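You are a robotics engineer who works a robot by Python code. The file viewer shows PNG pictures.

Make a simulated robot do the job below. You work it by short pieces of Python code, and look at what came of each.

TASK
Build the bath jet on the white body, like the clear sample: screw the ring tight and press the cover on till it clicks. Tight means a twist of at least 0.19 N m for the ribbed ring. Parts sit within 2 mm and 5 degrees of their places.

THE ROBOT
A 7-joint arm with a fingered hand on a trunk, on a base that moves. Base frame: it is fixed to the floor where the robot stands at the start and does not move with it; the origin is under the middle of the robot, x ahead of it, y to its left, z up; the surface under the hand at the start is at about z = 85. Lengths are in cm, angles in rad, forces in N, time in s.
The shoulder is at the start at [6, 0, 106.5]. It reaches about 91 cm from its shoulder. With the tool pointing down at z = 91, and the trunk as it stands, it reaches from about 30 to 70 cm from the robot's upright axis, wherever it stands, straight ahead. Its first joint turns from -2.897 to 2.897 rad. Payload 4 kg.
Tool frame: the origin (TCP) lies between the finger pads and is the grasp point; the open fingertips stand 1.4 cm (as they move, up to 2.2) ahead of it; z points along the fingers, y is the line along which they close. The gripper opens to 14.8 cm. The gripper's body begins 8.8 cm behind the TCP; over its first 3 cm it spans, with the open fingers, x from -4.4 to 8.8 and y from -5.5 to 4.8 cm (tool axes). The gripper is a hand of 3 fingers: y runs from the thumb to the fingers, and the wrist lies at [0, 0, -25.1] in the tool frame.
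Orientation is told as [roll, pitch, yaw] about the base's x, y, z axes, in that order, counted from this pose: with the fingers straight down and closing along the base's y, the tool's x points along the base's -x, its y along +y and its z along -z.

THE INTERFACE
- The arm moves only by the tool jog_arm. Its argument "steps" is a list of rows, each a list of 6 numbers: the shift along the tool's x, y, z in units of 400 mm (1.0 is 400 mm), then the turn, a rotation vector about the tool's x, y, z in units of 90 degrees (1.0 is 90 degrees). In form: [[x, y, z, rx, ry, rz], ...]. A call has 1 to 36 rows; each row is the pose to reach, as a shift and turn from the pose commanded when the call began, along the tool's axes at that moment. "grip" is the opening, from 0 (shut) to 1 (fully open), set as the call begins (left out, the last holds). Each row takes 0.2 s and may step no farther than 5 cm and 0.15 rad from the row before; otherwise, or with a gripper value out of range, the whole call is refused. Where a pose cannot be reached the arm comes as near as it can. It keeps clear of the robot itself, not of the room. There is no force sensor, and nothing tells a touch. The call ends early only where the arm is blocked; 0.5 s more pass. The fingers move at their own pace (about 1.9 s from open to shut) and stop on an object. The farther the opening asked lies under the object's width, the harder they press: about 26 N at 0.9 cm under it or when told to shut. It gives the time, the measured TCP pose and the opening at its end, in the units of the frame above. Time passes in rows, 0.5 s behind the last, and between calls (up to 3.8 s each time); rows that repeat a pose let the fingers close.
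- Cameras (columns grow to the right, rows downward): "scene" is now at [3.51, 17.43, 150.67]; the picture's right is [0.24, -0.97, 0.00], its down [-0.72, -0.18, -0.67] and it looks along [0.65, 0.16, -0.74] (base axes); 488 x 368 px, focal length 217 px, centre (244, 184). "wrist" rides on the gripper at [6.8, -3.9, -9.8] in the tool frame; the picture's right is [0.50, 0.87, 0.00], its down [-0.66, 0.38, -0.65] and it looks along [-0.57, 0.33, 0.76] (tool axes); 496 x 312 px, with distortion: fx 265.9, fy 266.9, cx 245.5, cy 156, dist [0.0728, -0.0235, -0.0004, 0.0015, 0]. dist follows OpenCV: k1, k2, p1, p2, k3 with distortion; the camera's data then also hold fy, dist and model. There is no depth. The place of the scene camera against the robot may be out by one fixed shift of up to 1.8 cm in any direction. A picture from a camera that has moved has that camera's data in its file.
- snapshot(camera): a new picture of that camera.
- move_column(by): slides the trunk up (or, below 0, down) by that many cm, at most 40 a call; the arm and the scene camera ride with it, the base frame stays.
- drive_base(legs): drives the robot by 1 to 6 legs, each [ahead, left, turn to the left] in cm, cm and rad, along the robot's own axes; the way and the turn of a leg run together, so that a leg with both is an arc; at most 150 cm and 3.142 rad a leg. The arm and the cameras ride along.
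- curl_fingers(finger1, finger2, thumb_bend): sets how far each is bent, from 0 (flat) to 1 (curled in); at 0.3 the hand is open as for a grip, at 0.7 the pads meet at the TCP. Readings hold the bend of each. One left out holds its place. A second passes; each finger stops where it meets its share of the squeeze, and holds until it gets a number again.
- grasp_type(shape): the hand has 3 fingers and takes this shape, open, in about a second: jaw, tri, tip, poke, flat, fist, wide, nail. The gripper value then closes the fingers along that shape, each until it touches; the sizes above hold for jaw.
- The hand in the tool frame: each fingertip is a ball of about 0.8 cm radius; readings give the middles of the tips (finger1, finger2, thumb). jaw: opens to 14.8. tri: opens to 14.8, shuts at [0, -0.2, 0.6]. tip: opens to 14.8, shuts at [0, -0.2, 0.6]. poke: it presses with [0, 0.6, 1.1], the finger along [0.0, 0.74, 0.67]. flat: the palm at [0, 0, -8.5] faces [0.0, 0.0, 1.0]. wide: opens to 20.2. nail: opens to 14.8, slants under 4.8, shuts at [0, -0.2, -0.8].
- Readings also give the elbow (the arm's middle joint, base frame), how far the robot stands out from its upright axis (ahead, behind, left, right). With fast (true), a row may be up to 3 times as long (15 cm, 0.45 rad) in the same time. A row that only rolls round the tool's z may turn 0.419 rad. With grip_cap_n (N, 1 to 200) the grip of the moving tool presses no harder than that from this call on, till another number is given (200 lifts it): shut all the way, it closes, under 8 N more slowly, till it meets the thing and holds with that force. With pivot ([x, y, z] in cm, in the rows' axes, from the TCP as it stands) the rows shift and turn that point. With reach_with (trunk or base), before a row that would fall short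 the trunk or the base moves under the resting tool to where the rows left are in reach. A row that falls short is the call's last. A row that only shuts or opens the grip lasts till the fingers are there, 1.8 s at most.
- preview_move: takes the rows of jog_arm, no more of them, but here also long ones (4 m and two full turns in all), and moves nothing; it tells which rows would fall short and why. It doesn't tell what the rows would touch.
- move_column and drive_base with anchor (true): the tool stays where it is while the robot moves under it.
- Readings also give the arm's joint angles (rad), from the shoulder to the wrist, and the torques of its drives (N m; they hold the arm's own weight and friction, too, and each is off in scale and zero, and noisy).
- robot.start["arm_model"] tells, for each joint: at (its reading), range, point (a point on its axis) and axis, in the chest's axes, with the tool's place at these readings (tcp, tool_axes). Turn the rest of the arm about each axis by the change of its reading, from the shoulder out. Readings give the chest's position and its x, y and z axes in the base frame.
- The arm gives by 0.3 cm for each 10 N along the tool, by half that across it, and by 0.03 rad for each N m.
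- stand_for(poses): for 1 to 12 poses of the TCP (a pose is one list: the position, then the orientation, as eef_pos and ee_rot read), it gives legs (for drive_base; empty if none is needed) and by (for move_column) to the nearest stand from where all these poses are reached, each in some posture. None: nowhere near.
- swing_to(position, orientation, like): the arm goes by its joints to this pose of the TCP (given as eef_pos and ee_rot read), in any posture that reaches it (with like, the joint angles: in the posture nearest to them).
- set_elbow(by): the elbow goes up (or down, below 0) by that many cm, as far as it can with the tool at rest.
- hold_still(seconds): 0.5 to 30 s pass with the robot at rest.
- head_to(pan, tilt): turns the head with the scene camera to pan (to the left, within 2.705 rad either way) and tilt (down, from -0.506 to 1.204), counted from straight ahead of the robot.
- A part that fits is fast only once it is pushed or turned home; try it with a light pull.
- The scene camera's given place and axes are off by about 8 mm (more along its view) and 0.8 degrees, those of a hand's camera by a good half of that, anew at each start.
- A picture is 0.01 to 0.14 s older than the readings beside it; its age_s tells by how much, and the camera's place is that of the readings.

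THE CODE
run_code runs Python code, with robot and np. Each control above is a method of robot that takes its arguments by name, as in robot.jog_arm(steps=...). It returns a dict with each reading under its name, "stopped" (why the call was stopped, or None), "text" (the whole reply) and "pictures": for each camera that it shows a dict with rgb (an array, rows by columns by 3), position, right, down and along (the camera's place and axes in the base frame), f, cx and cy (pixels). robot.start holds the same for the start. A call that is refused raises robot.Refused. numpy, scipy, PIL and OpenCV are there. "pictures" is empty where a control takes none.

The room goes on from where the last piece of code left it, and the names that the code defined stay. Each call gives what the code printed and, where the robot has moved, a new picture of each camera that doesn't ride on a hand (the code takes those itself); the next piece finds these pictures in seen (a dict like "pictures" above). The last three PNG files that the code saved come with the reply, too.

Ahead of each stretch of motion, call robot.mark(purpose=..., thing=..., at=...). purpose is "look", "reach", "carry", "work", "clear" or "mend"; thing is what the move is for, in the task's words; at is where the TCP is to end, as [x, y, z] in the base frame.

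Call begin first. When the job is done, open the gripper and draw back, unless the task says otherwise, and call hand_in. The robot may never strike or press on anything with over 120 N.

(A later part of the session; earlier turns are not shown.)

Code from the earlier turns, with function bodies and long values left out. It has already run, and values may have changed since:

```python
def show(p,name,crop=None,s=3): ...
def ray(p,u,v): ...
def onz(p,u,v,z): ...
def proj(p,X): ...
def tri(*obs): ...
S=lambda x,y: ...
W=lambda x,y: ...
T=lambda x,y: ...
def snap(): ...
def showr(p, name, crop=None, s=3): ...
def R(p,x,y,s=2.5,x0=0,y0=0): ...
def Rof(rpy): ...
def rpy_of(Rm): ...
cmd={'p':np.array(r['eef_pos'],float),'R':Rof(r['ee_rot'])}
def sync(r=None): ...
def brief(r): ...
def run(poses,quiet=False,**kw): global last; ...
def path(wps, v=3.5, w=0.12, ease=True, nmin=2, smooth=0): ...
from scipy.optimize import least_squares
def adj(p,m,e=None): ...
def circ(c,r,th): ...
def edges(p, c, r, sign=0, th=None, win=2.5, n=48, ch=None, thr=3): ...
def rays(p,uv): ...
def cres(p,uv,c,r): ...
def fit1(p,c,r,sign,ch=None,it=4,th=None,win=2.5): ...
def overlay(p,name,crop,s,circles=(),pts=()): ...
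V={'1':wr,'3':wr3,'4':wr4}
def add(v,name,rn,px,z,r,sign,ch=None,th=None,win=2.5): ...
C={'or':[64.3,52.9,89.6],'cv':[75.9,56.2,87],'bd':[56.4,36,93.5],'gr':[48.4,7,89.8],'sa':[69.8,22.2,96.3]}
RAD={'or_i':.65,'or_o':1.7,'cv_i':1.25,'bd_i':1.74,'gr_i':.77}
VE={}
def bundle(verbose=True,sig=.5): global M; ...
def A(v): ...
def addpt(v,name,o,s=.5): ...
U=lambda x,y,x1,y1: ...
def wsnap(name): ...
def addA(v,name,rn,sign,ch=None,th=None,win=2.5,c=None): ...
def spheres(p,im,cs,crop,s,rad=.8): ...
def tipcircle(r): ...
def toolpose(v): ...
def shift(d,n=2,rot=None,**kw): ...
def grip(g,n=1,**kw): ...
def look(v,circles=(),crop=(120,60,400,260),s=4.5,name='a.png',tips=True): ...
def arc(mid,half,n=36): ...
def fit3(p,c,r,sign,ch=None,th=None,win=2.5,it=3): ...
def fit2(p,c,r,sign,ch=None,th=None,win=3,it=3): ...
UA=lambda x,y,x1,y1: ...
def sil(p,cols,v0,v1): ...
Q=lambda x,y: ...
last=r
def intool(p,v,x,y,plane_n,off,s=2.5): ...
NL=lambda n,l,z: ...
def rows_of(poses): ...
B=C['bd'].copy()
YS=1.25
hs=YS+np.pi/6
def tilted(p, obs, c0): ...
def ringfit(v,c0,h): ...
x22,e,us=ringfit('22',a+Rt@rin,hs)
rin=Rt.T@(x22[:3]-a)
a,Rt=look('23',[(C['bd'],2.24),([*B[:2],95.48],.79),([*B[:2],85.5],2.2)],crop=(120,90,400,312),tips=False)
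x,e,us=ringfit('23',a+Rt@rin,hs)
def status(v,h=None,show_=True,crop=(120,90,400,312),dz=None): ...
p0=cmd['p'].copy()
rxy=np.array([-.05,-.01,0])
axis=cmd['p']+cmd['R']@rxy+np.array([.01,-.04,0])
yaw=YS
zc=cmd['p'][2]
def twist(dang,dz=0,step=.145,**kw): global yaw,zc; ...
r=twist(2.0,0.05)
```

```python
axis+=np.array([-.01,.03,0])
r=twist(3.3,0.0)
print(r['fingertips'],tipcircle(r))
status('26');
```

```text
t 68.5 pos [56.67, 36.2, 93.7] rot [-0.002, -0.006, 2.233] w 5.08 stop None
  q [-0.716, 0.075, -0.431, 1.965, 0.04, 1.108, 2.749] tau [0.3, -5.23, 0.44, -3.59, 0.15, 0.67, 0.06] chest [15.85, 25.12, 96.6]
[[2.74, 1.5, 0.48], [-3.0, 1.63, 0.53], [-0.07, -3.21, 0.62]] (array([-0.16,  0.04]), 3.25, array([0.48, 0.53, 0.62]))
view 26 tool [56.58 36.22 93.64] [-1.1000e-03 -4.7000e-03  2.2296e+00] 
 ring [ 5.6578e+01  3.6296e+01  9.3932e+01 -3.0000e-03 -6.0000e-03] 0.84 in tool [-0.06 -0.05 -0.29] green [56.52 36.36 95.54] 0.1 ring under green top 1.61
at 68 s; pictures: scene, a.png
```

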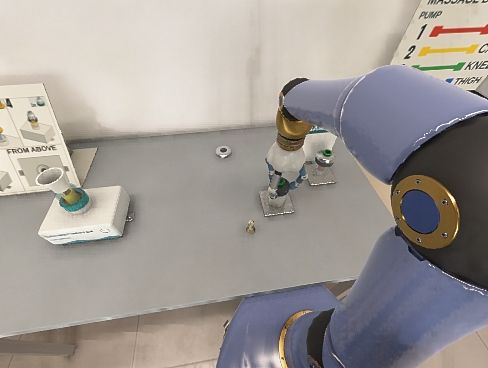

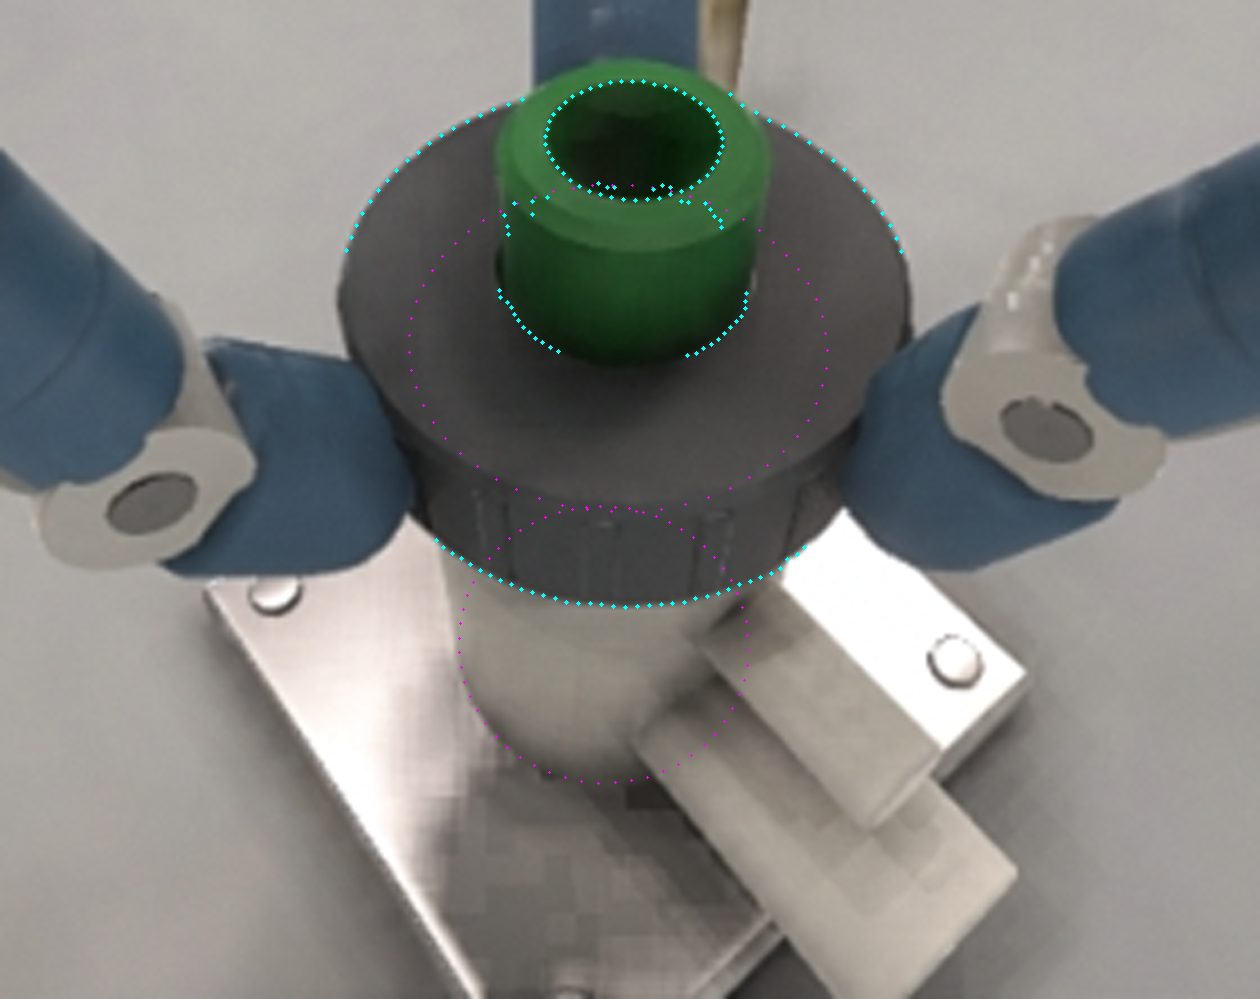

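```python
def rewind(dang,dz):
    global yaw,zc
    zc+=dz;pp=axis.copy();pp[2]=zc
    n=int(np.ceil(dang/.40))
    ps=[((cmd['p']+pp)/2,cmd['R']),(pp,cmd['R']),(pp,cmd['R'])]+[(pp,Rof([0,0,yaw+dang*i/n])) for i in range(1,n+1)]
    r=run(ps,grip=0.5);yaw+=dang;return r
print(axis,zc,yaw)
r=rewind(5.5,0.25)
print(r['fingertips'],tipcircle(r))
def ringfit(v,c0,h):
    p=A(v);c0=np.array(c0,float)
    for it in range(3):
        w=4 if it==0 else 2
        u2=edges(p,c0,1.275,0,th=arc(h+np.pi,1.2,24),win=w,thr=1,ch=[1,-1,1])
        u3=edges(p,c0,2.76,1,th=np.r_[arc(h+1.05,.45,18),arc(h-1.05,.45,18)],win=w,thr=1)
        u4=edges(p,c0-[0,0,1.67],2.82,1,th=arc(h+np.pi,.7),win=w,thr=1)
        x,e=tilted(p,[(u2,1.275,0),(u3,2.76,0),(u4,2.82,-1.67)],c0);c0=x[:3]
    return x,e,[u2,u3,u4]
def status(v,crop=(120,90,400,312),zr=None,new=True):
    if new: wsnap(v)
    a,Rt=toolpose(v);p=A(v);h=rpy_of(Rt)[2]+np.pi/6
    g,uv,eg=fit3(p,[B[0],B[1],95.5],.79,1,win=7,it=4)
    x,e,us=ringfit(v,a+Rt@rin if zr is None else [g[0],g[1],zr],h)
    print('view',v,'tool',a.round(2),rpy_of(Rt).round(4),'\n ring',x.round(3),round(e,2),'in tool',(Rt.T@(x[:3]-a)).round(2),'green',g.round(2),round(eg,2),'ring under green top',round(g[2]-x[2],2))
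    overlay(p,'a.png',crop,4.5,[(C['bd'],2.24),([*B[:2],85.5],2.2)],us+[uv])
    return a,Rt,x,g
for v in ('24','25','26'): status(v,new=False)
status('27',zr=93.9);
```

```text
[56.42931094 36.20731591 93.3       ] 93.35000000000001 -4.05
t 72.4 pos [56.59, 36.31, 93.69] rot [0.007, -0.003, 1.453] w 7.48 stop None
  q [-0.407, 0.07, -0.105, 1.965, 0.012, 1.112, -2.728] tau [0.49, -8.5, 0.37, -6.3, 0.01, -0.15, 0.02] chest [15.85, 25.12, 96.6]
[[3.88, 2.35, 0.69], [-3.82, 2.16, 0.56], [-0.01, -4.45, 0.55]] (array([0.09, 0.01]), 4.46, array([0.69, 0.56, 0.55]))
view 24 tool [56.57 36.12 93.75] [-0.0014 -0.0016  1.247 ] 
 ring [ 5.6620e+01  3.6171e+01  9.4057e+01 -9.0000e-03 -2.0000e-03] 0.28 in tool [-0.06 -0.03 -0.31] green [56.59 36.26 95.48] 0.09 ring under green top 1.43
view 25 tool [56.33 36.41 93.71] [-1.600e-03 -1.000e-04 -7.488e-01] 
 ring [5.6385e+01 3.6367e+01 9.4020e+01 1.0000e-03 8.0000e-03] 0.2 in tool [-0.07  0.01 -0.31] green [56.41 36.39 95.51] 0.12 ring under green top 1.49
view 26 tool [56.58 36.22 93.64] [-1.1000e-03 -4.7000e-03  2.2296e+00] 
 ring [ 5.6583e+01  3.6296e+01  9.3941e+01 -2.0000e-03 -4.0000e-03] 0.25 in tool [-0.06 -0.05 -0.3 ] green [56.52 36.36 95.54] 0.1 ring under green top 1.6
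view 27 tool [56.52 36.18 93.66] [ 0.0058 -0.002   1.4542] 
 ring [ 5.6612e+01  3.6169e+01  9.3977e+01 -8.0000e-03 -5.0000e-03] 0.3 in tool [-0.   -0.09 -0.32] green [56.57 36.26 95.56] 0.12 ring under green top 1.59
at 72 s; pictures: scene, a.png
```

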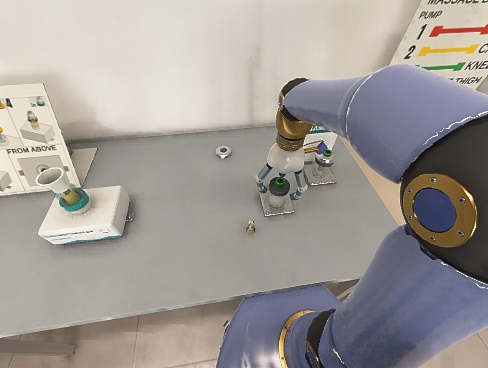

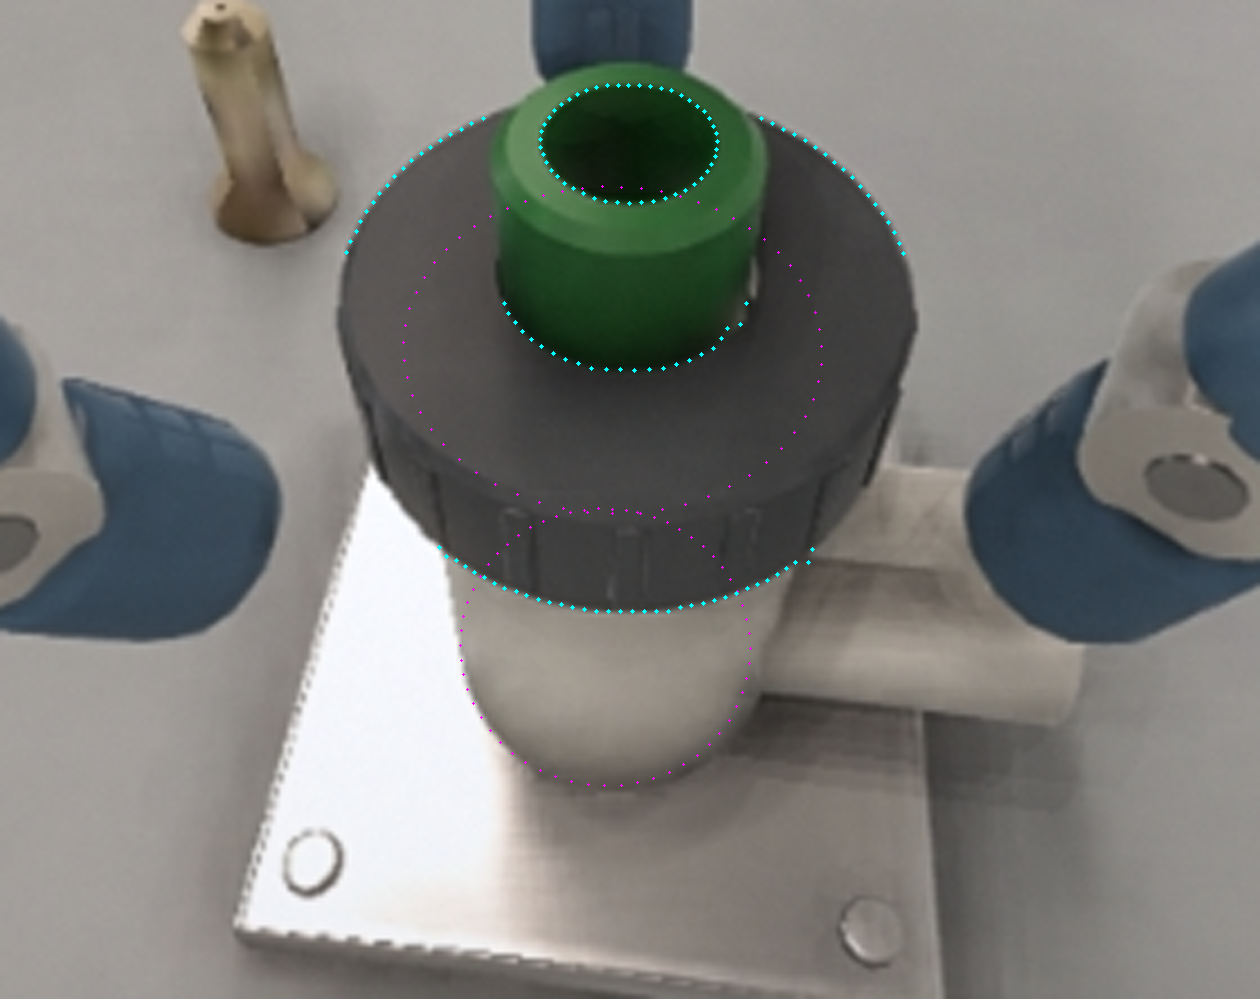

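```python
def stroke(dang,pre=0.2,step=.28,close=True):
    global yaw,zc
    ps=[]
    if close: ps.append((cmd['p'].copy(),cmd['R']))
    zc-=pre;pp=axis.copy();pp[2]=zc
    if pre: ps.append((pp,cmd['R']))
    n=int(np.ceil(dang/step))
    ps+=[(pp,Rof([0,0,yaw-dang*i/n])) for i in range(1,n+1)]
    if close:
        grip(0,quiet=False);ps=ps[1:]
    r=run(ps);yaw-=dang;return r
axis+=np.array([.03,0,0])
r=stroke(5.55)
print(r['fingertips'],tipcircle(r))
status('28',zr=93.75);
```

```text
t 73.9 pos [56.59, 36.28, 93.64] rot [0.006, -0.002, 1.451] w 5.28 stop None
  q [-0.407, 0.07, -0.105, 1.967, 0.014, 1.11, -2.726] tau [0.18, -8.34, 0.65, -6.66, 0.11, -0.13, -0.02] chest [15.86, 25.11, 96.59]
t 78.6 pos [56.58, 36.27, 93.43] rot [0.003, 0.002, 2.178] w 5.29 stop None
  q [-0.546, 0.073, -0.25, 1.97, 0.019, 1.1, 2.824] tau [-0.84, -8.43, 1.63, -6.91, 0.82, 0.21, 0.07] chest [15.87, 25.09, 96.6]
[[2.65, 1.76, 0.43], [-2.98, 1.61, 0.54], [-0.02, -3.27, 0.5]] (array([-0.12,  0.01]), 3.28, array([0.43, 0.54, 0.5 ]))
view 28 tool [56.56 36.09 93.36] [2.0000e-03 1.7000e-03 2.1782e+00] 
 ring [ 5.6561e+01  3.6215e+01  9.3741e+01 -5.0000e-03 -6.0000e-03] 0.27 in tool [-0.1  -0.07 -0.39] green [56.51 36.28 95.53] 0.09 ring under green top 1.79
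at 79 s; pictures: scene, a.png
```

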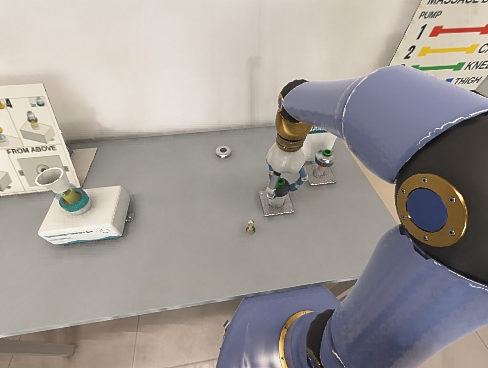

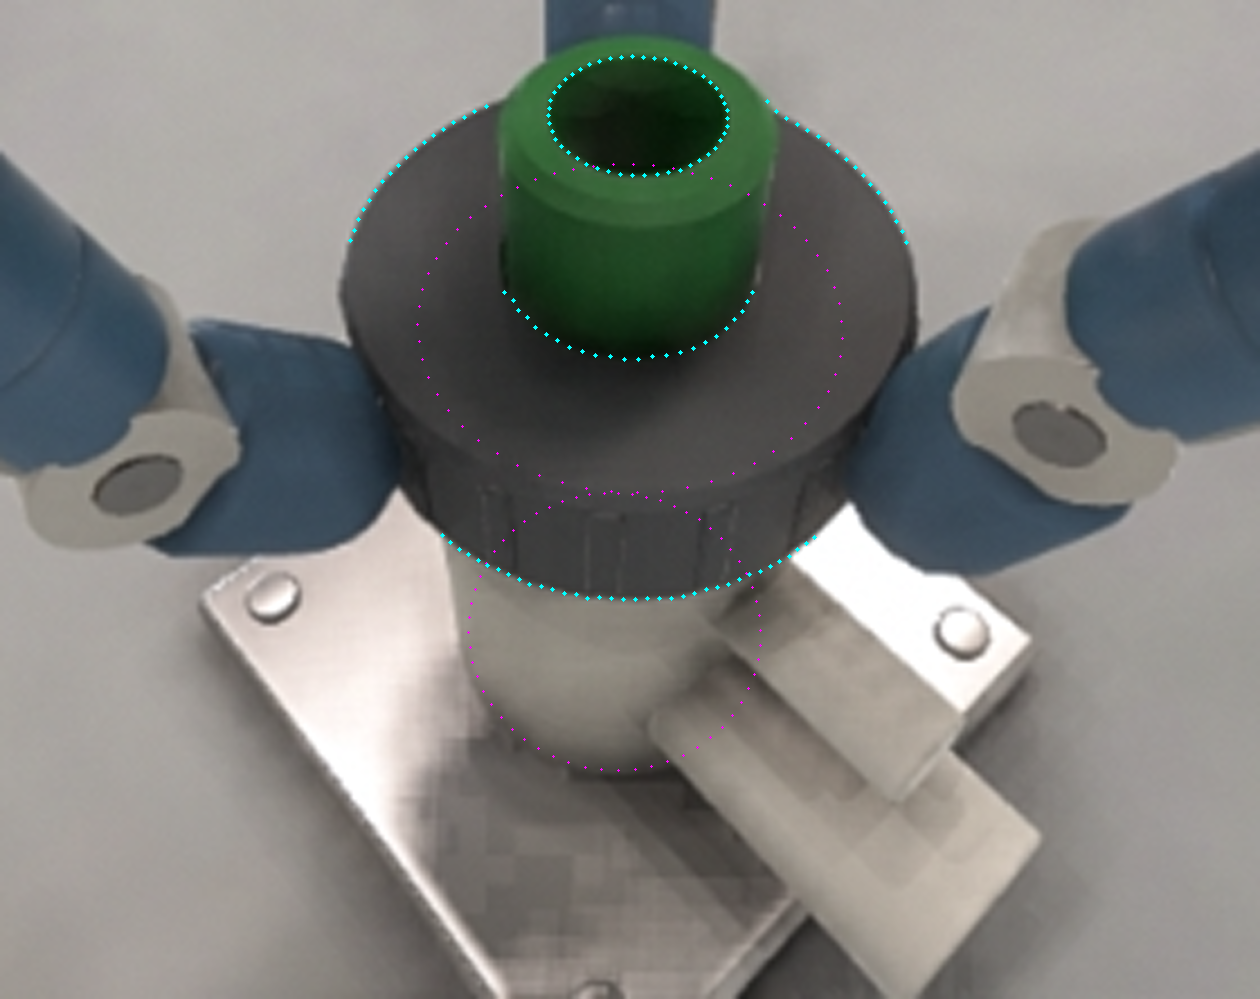

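```python
r=rewind(5.55,0.08)
r=stroke(5.55)
print(r['fingertips'],tipcircle(r))
status('29',zr=93.55);
```

```text
t 83.4 pos [56.5, 36.31, 93.59] rot [0.003, 0.0, 1.451] w 7.44 stop None
  q [-0.274, 0.07, 0.038, 1.965, -0.002, 1.11, -2.709] tau [0.65, -8.71, 0.32, -6.21, -0.06, -0.04, 0.04] chest [15.86, 25.12, 96.6]
t 85.3 pos [56.51, 36.39, 93.56] rot [0.001, 0.001, 1.448] w 5.21 stop None
  q [-0.274, 0.07, 0.038, 1.967, -0.002, 1.107, -2.705] tau [0.28, -8.55, 0.56, -7.21, -0.12, -0.04, -0.04] chest [15.85, 25.12, 96.6]
t 90.0 pos [56.57, 36.33, 93.36] rot [-0.002, -0.005, 2.178] w 5.2 stop None
  q [-0.438, 0.07, -0.138, 1.974, 0.016, 1.098, 2.827] tau [0.02, -8.48, 0.54, -6.44, 0.08, 0.64, 0.09] chest [15.88, 25.12, 96.6]
[[2.81, 1.61, 0.4], [-2.99, 1.6, 0.41], [-0.04, -3.24, 0.44]] (array([-0.09,  0.05]), 3.29, array([0.4 , 0.41, 0.44]))
view 29 tool [56.58 36.15 93.37] [-2.1000e-03 -3.6000e-03  2.1777e+00] 
 ring [ 5.6644e+01  3.6176e+01  9.3621e+01 -4.0000e-03 -6.0000e-03] 0.25 in tool [ 0.02 -0.07 -0.25] green [56.59 36.24 95.58] 0.13 ring under green top 1.96
at 90 s; pictures: scene, a.png
```

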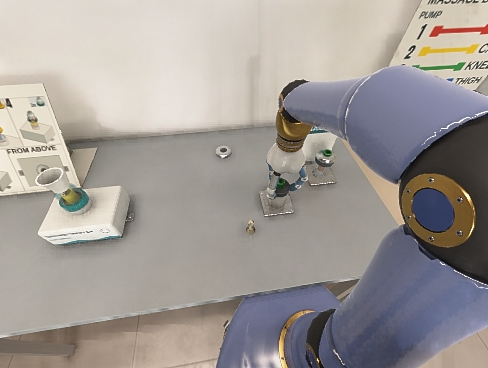

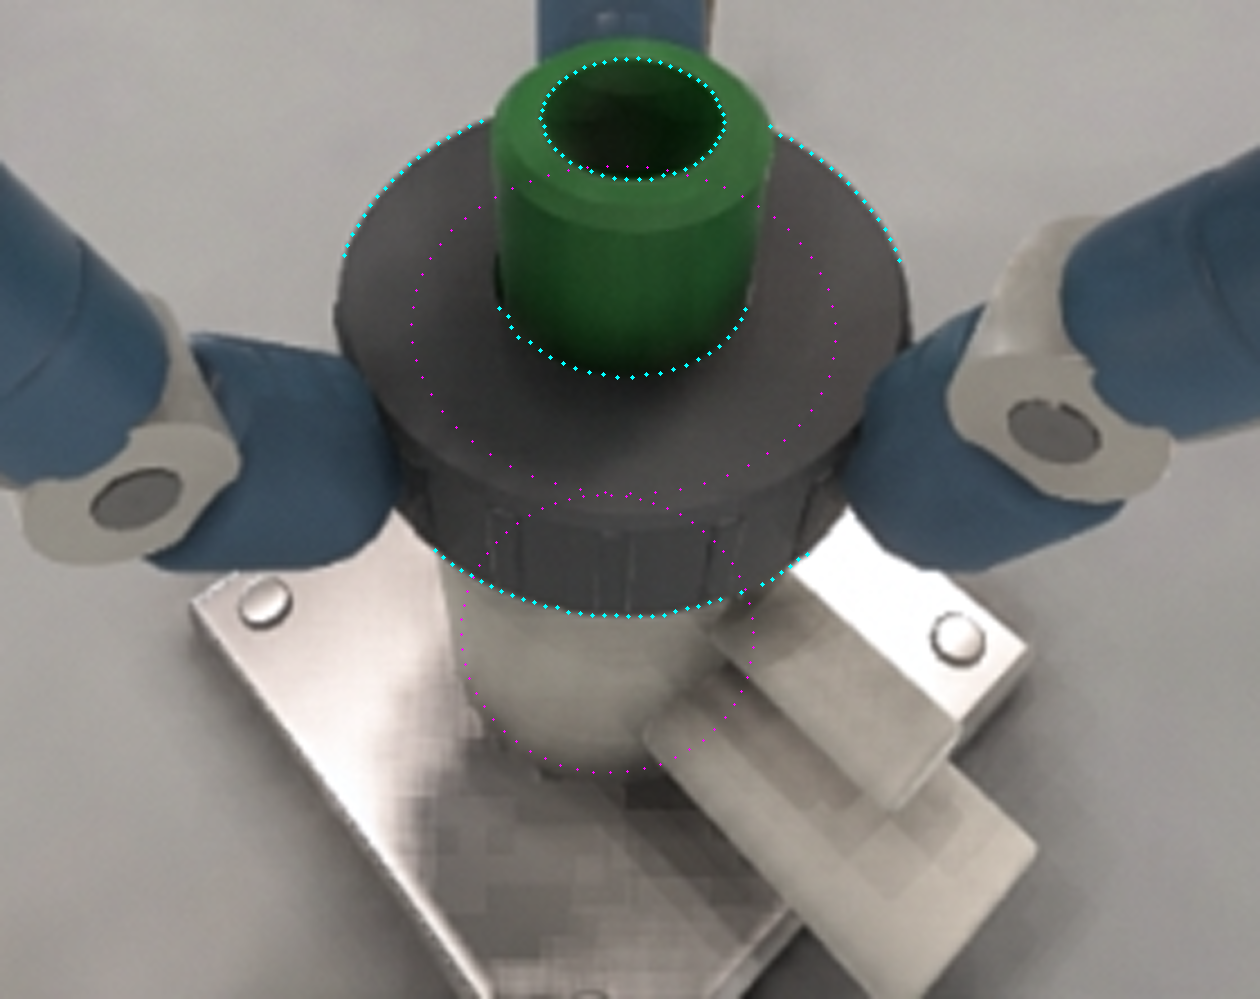

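```python
r=rewind(5.55,0.0)
r=stroke(3.4)
print(r['fingertips'],tipcircle(r))
status('30',zr=93.45);
```

```text
t 94.9 pos [56.55, 36.37, 93.41] rot [0.001, -0.002, 1.454] w 7.44 stop None
  q [-0.19, 0.072, 0.127, 1.97, -0.009, 1.101, -2.704] tau [0.42, -7.82, 0.73, -6.67, -0.01, -0.01, 0.04] chest [15.85, 25.12, 96.6]
t 96.4 pos [56.55, 36.37, 93.36] rot [0.001, 0.0, 1.449] w 5.18 stop None
  q [-0.19, 0.072, 0.127, 1.972, -0.009, 1.1, -2.7] tau [0.24, -8.3, 0.64, -6.94, -0.13, -0.19, 0.02] chest [15.85, 25.12, 96.59]
t 99.6 pos [56.55, 36.33, 93.26] rot [0.0, 0.001, -1.953] w 5.22 stop None
  q [-0.307, 0.072, 0.005, 1.976, 0.0, 1.094, 0.695] tau [0.23, -8.44, 0.26, -7.59, -0.18, -0.02, 0.07] chest [15.85, 25.13, 96.6]
[[2.79, 1.7, 0.46], [-2.78, 1.66, 0.53], [-0.01, -3.15, 0.5]] (array([0.02, 0.07]), 3.22, array([0.46, 0.53, 0.5 ]))
view 30 tool [56.44 36.26 93.23] [-1.7000e-03 -1.9000e-03 -1.9545e+00] 
 ring [5.6422e+01 3.6315e+01 9.3502e+01 4.0000e-03 2.0000e-03] 0.28 in tool [ 0.05 -0.04 -0.28] green [56.41 36.31 95.56] 0.11 ring under green top 2.06
at 100 s; pictures: scene, a.png
```

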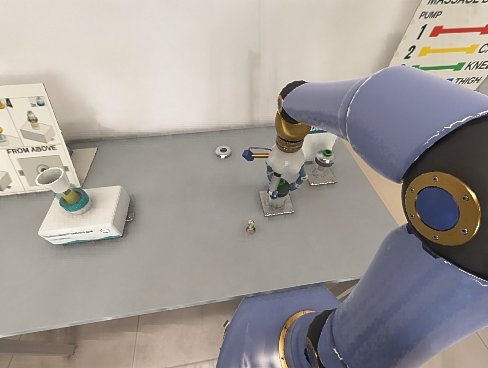

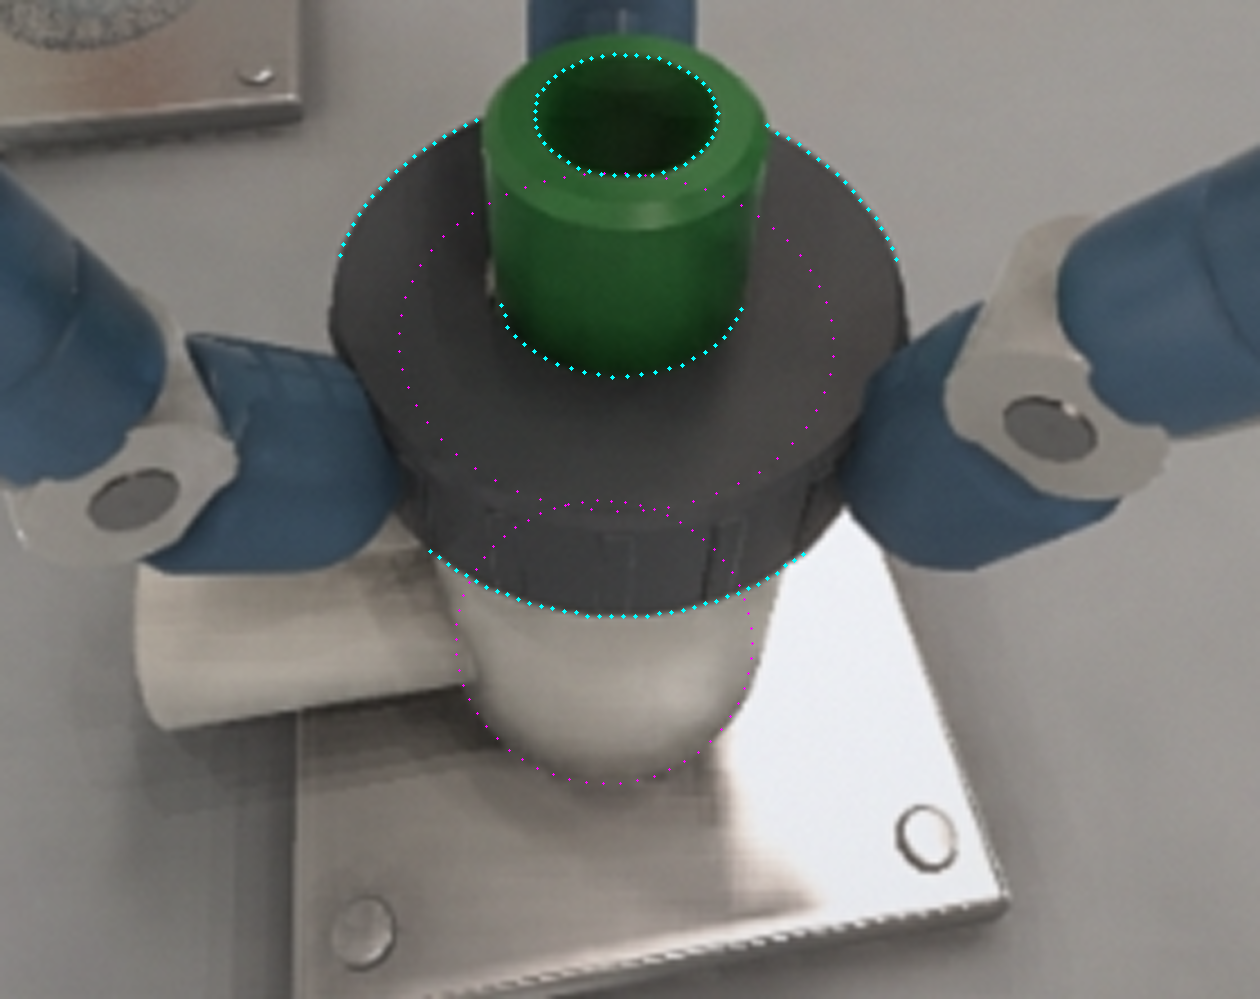

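```python
def creep(maxang,step,thr=.2):
    done=0
    while done+step<=maxang+1e-6:
        r=stroke(step,pre=0,step=.22,close=False);done+=step
        print('   lag',round((r['ee_rot'][2]-yaw+np.pi)%(2*np.pi)-np.pi,4),r['fingertips'])
        if r['joint torques'][6]>thr: break
    return done
print(creep(2.13,.71))
status('31',zr=93.4);
```

```text
t 100.9 pos [56.71, 36.54, 93.21] rot [-0.003, -0.008, -2.634] w 4.99 stop None
  q [-0.33, 0.08, -0.019, 1.967, 0.005, 1.101, 1.372] tau [2.44, -9.13, -1.34, -6.62, -0.11, 0.48, 1.15] chest [15.89, 25.16, 96.6]
   lag 0.026 [[3.06, 0.34, 0.4], [-2.03, 2.7, 0.41], [-0.01, -3.15, 0.5]]
0.71
view 31 tool [56.62 36.39 93.07] [-0.0051 -0.0068 -2.6356] 
 ring [ 5.7072e+01  3.7304e+01  9.3339e+01  1.7000e-02 -6.0000e-03] 1.03 in tool [ 0.84 -0.58 -0.27] green [57.04 37.34 96.48] 0.68 ring under green top 3.14
at 101 s; pictures: scene, a.png
```

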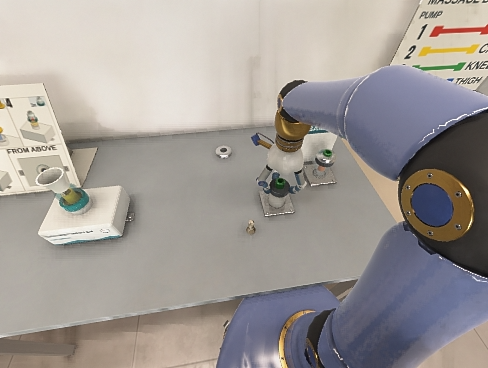

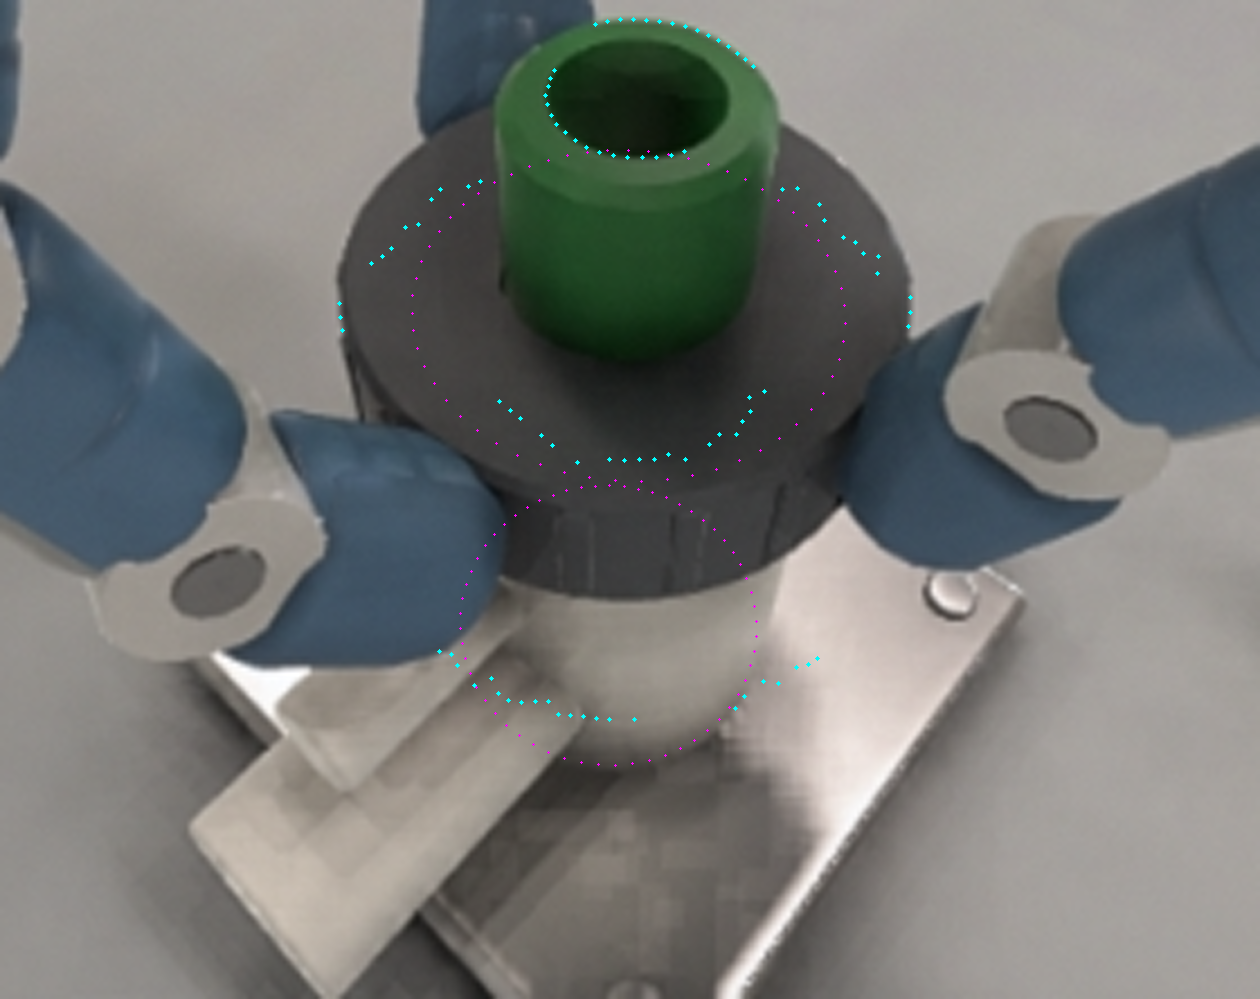

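```python
robot.mark(purpose='clear',thing='ribbed ring',at=[56.5,36.3,99.5])
p0=cmd['p'].copy()
r=run([(p0,cmd['R'])]*3+path([(p0+[0,0,6.3],cmd['R'])],v=2.5),grip=0.55)
print(r['fingertips'],tipcircle(r))
wsnap('32');a,Rt=toolpose('32');p=A('32');h=rpy_of(Rt)[2]+np.pi/6
g,uv,eg=fit3(p,[B[0],B[1],95.5],.79,1,win=3,it=4);x,e,us=ringfit('32',[g[0],g[1],93.45],h);print(g,eg,x,e,g[2]-x[2])
overlay(p,'a.png',(0,0,496,312),2.5,[],us+[uv]);
```

```text
t 104.1 pos [56.5, 36.29, 99.64] rot [-0.002, 0.0, -2.663] w 8.11 stop None
  q [-0.328, 0.024, -0.019, 1.827, 0.002, 1.292, 1.4] tau [0.24, -7.31, 0.57, -6.76, -0.02, -0.06, 0.03] chest [15.86, 25.12, 96.6]
[[4.17, 2.43, 0.6], [-4.23, 2.37, 0.62], [-0.04, -4.9, 0.67]] (array([-0.01, -0.04]), 4.86, array([0.6 , 0.62, 0.67]))
[56.40435273 36.21109251 95.47416384] 0.09745326777167324 [ 5.64882778e+01  3.62565057e+01  9.35784356e+01 -4.97930771e-03
 -5.01010942e-03] 0.2821917133846788 1.895728248711393
at 104 s; pictures: scene, a.png
```

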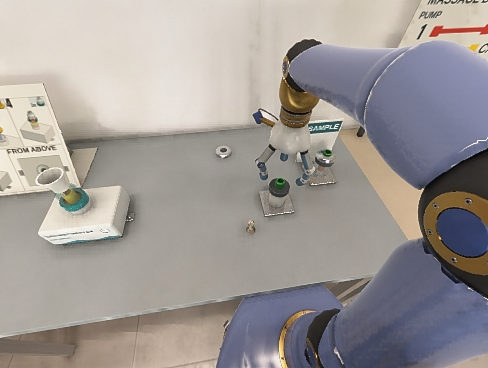

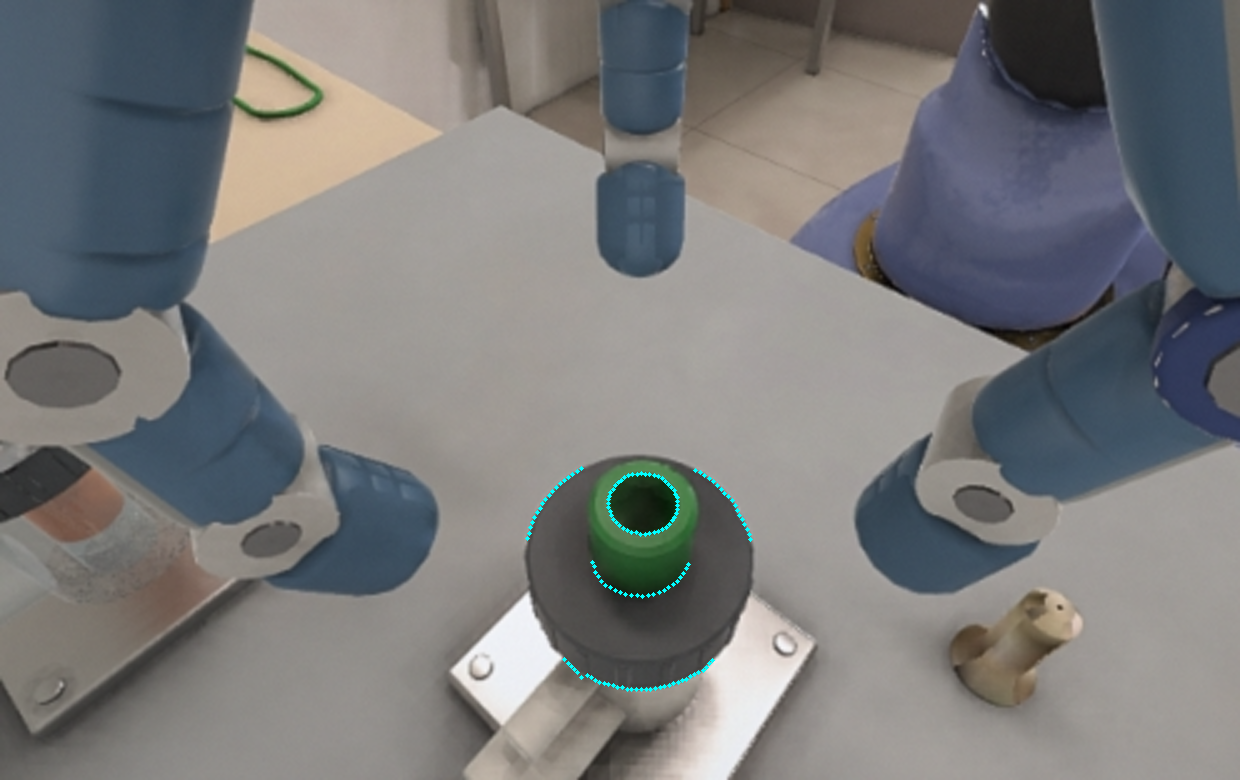

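```python
cv=C['cv'];print(cv)
overlay(A('5'),'a.png',(20,180,140,285),10,[(cv,1.285),([*cv[:2],85],2.95),([*cv[:2],85.6],2.95),([*cv[:2],86.25],2.3)]);
showr(V['5'],'b.png',(20,180,140,285),10)
showr(V['17'],'c.png',(135,40,225,120),12)
```

```text
[75.7605377  56.64284742 86.26260626]
at 104 s; pictures: a.png, b.png, c.png
```

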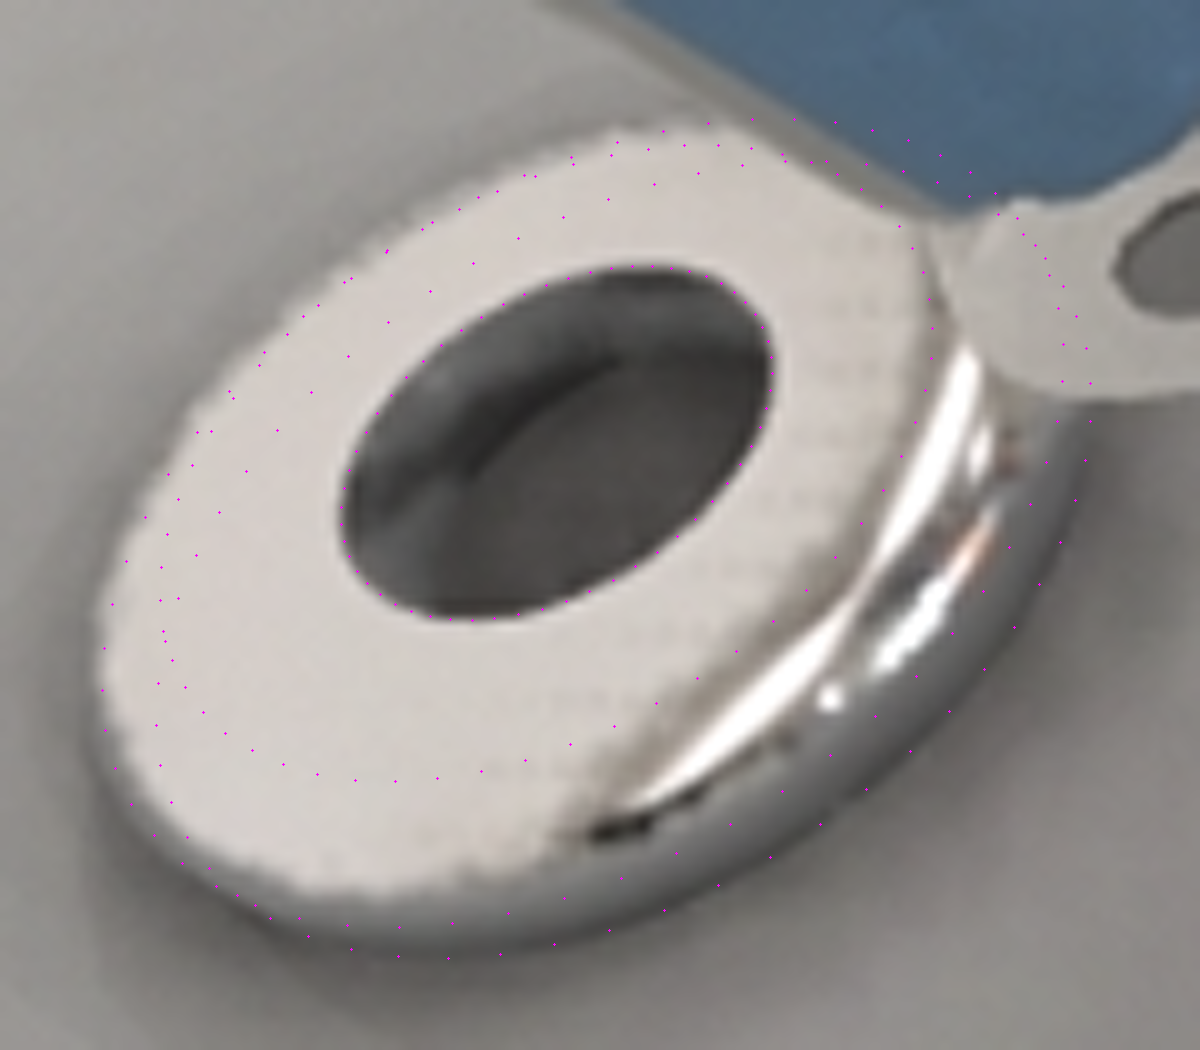

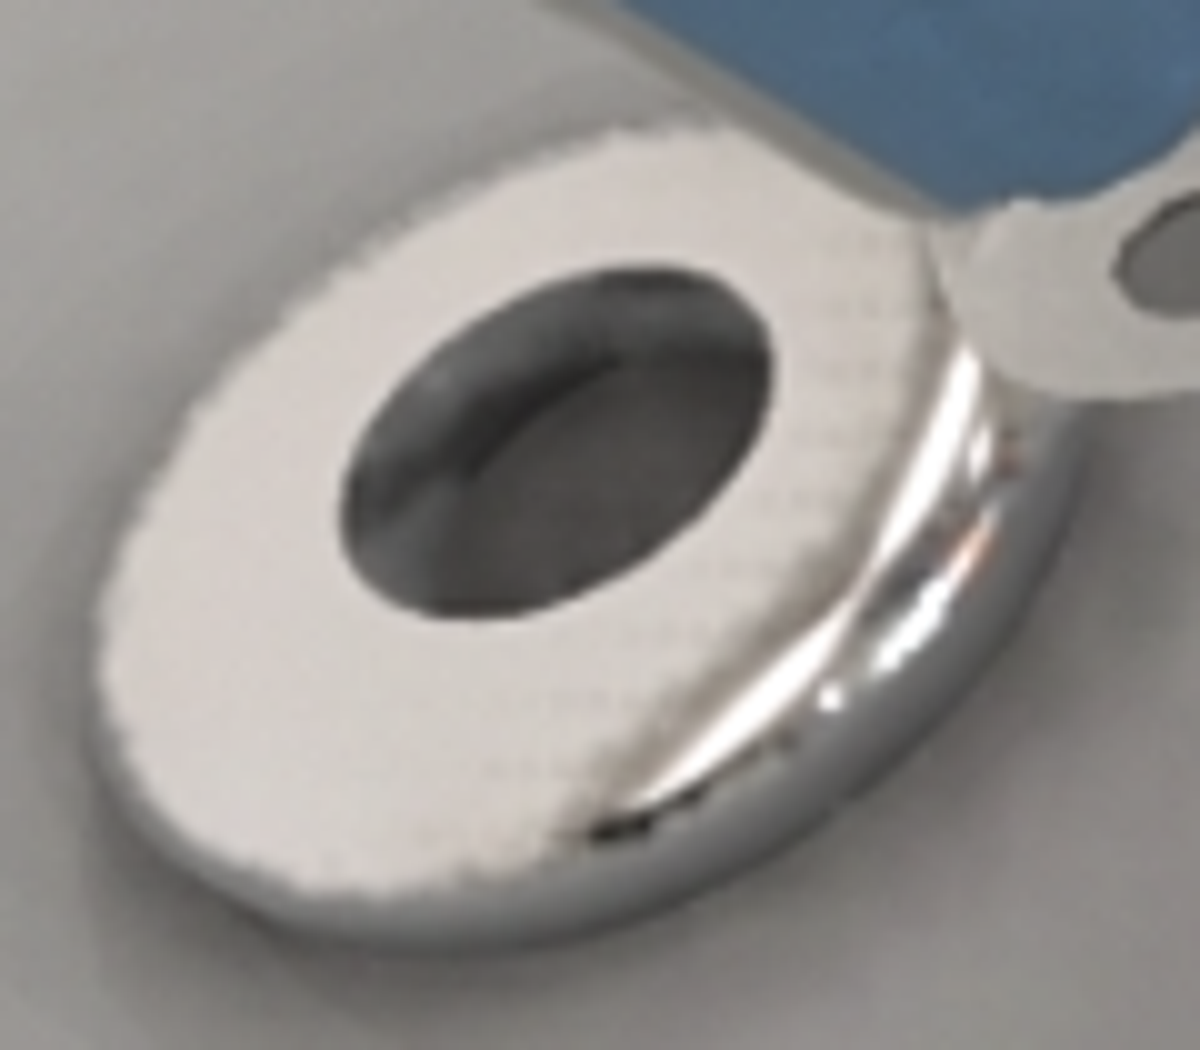

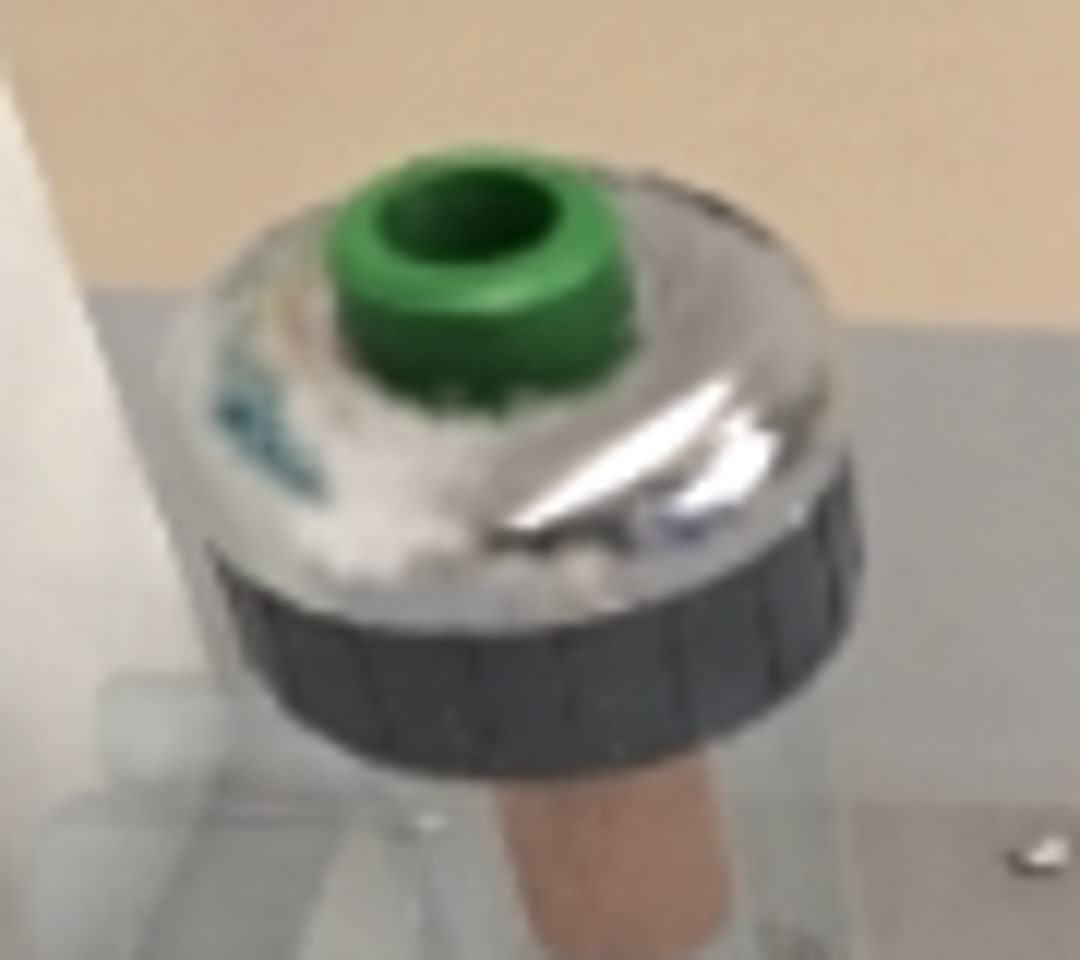

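```python
YC=-2.66
cmd['p']=(a+np.array(last['eef_pos']))/2;cmd['R']=Rof([-.001,0,-2.662])
ps=path([([63,43,98.5],[0,0,YC]),([74.5,55.3,91],[0,0,YC]),([75.78,56.64,88.6],[0,0,YC])],v=3.3,smooth=1)
print(robot.preview_move(steps=rows_of(ps+[(np.array([75.8,56.6,86.3]),Rof([0,0,YC]))]))['text'])
robot.mark(purpose='reach',thing='cover',at=[75.76,56.64,86.4])
r=run(ps)
print(r['fingertips'],tipcircle(r))
a,Rt=look('33',[(cv,1.285),([*cv[:2],85],2.93)])
c33,uv,e=fit3(A('33'),cv,1.285,1,win=4);print(c33,e,c33-a)
addA('33','cv','cv_i',1,win=4);bundle(0);print(C['cv'],RAD['cv_i'],VE['33'].round(3),C['cv']-a-VE['33'][:3])
```

```text
every row is in reach
fingertips at the last pose, as now bent (base frame): [[80.7, 56.5, 85.6], [73.2, 52.6, 85.6], [73.6, 61.0, 85.6]]
t 106.8 pos [75.92, 56.77, 88.57] rot [-0.003, -0.004, -2.662] w 8.11 stop None
  q [-0.546, 0.997, -0.058, 0.637, 0.051, 1.515, 1.604] tau [0.26, -19.85, 0.44, -6.82, 0.0, -0.08, -0.02] chest [15.85, 25.12, 96.64]
[[4.17, 2.43, 0.6], [-4.23, 2.37, 0.62], [-0.04, -4.9, 0.67]] (array([-0.01, -0.04]), 4.86, array([0.6 , 0.62, 0.67]))
view 33 tool [75.91 56.81 88.44] [-1.1000e-03 -4.3000e-03 -2.6629e+00]
[75.85845268 56.71204219 86.3296881 ] 0.2835997426870592 [-0.04886432 -0.09678997 -2.11530722]
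33 cv cv_i [75.83 56.67 86.26] 1.292 44 0.29
[75.79630204 56.63891249 86.23212825] 1.2907384912845423 [-0.023 -0.014 -0.01   0.     0.    -0.   ] [-0.08848712 -0.15552766 -2.20312637]
at 107 s; pictures: scene, a.png
```

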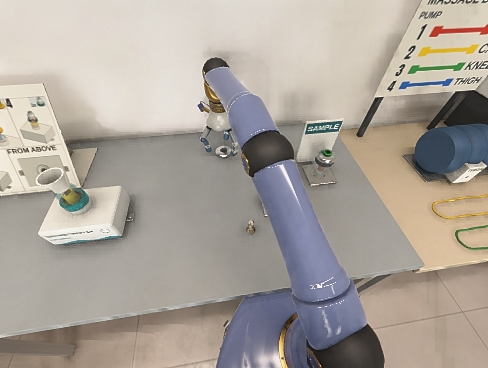

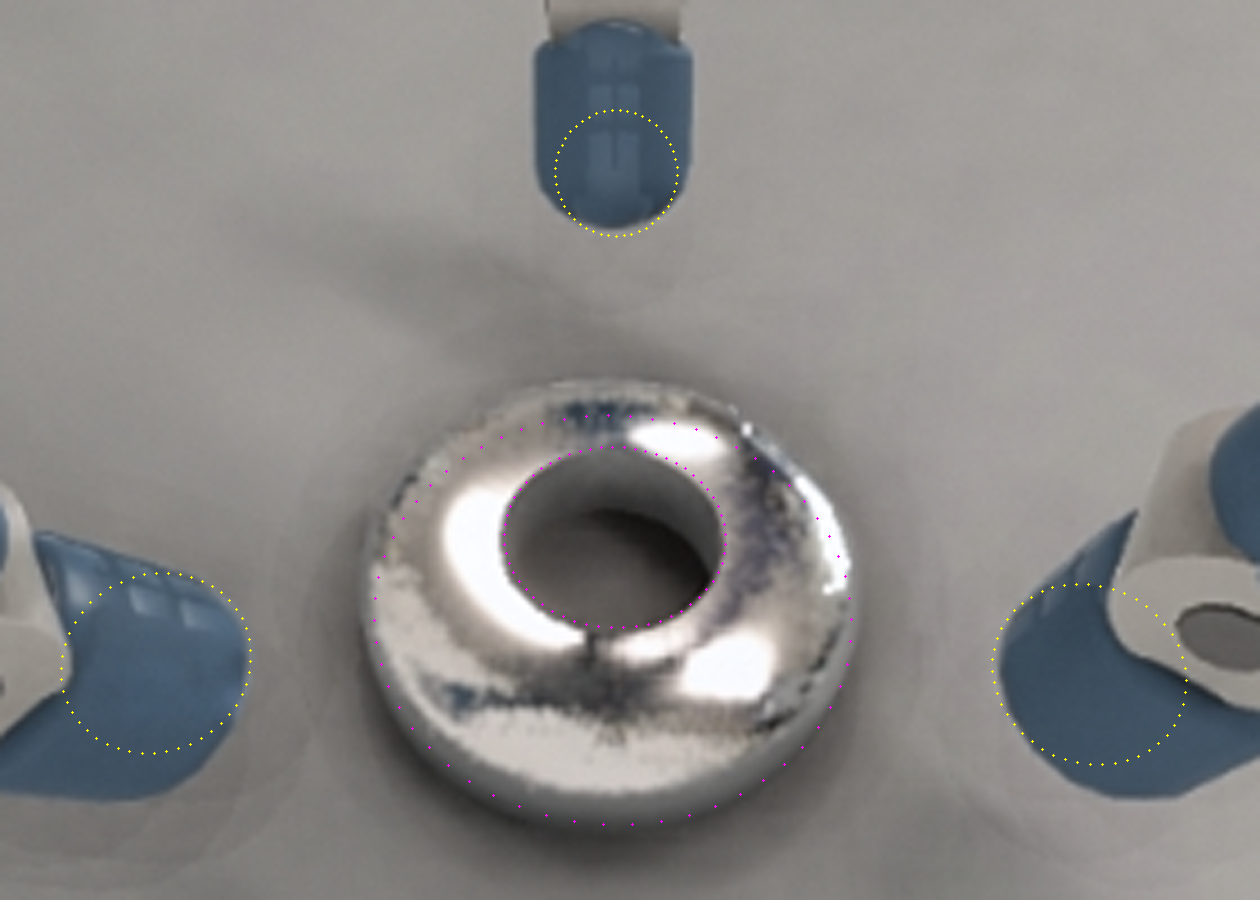

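```python
p0=cmd['p'].copy()
r=run(path([(p0+[-.08,-.14,-1.0],cmd['R']),(p0+[-.08,-.14,-2.1],cmd['R'])],v=1.0))
print(r['fingertips'])
r=grip(0,grip_cap_n=12)
print(r['fingertips'],tipcircle(r))
cv=C['cv']
a,Rt=look('34',[(cv,1.29),([*cv[:2],85],2.93)])
c34,uv,e=fit3(A('34'),cv,1.29,1,win=4);print(c34,e,Rt.T@(c34-a))
```

```text
t 108.2 pos [75.73, 56.56, 86.54] rot [-0.003, -0.002, -2.665] w 8.11 stop None
  q [-0.548, 0.974, -0.059, 0.742, 0.051, 1.428, 1.6] tau [-0.19, -18.73, 0.4, -5.96, 0.03, -0.1, 0.04] chest [15.85, 25.12, 96.65]
[[4.17, 2.43, 0.6], [-4.23, 2.37, 0.62], [-0.04, -4.9, 0.67]]
t 110.1 pos [75.72, 56.57, 86.53] rot [-0.003, -0.002, -2.665] w 5.15 stop None
  q [-0.548, 0.974, -0.059, 0.742, 0.051, 1.429, 1.6] tau [0.15, -17.89, 0.42, -6.46, 0.0, 0.09, 0.02] chest [15.85, 25.12, 96.64]
[[3.07, 1.76, 0.55], [-2.99, 1.76, 0.63], [0.02, -3.06, 0.58]] (array([0.04, 0.3 ]), 3.36, array([0.55, 0.63, 0.58]))
view 34 tool [75.61 56.58 86.46] [-1.1000e-03 -2.5000e-03 -2.6634e+00]
[75.62368739 56.61158793 85.94744925] 0.7777035059737617 [ 0.02885816 -0.02261129  0.51558178]
at 110 s; pictures: scene, a.png
```

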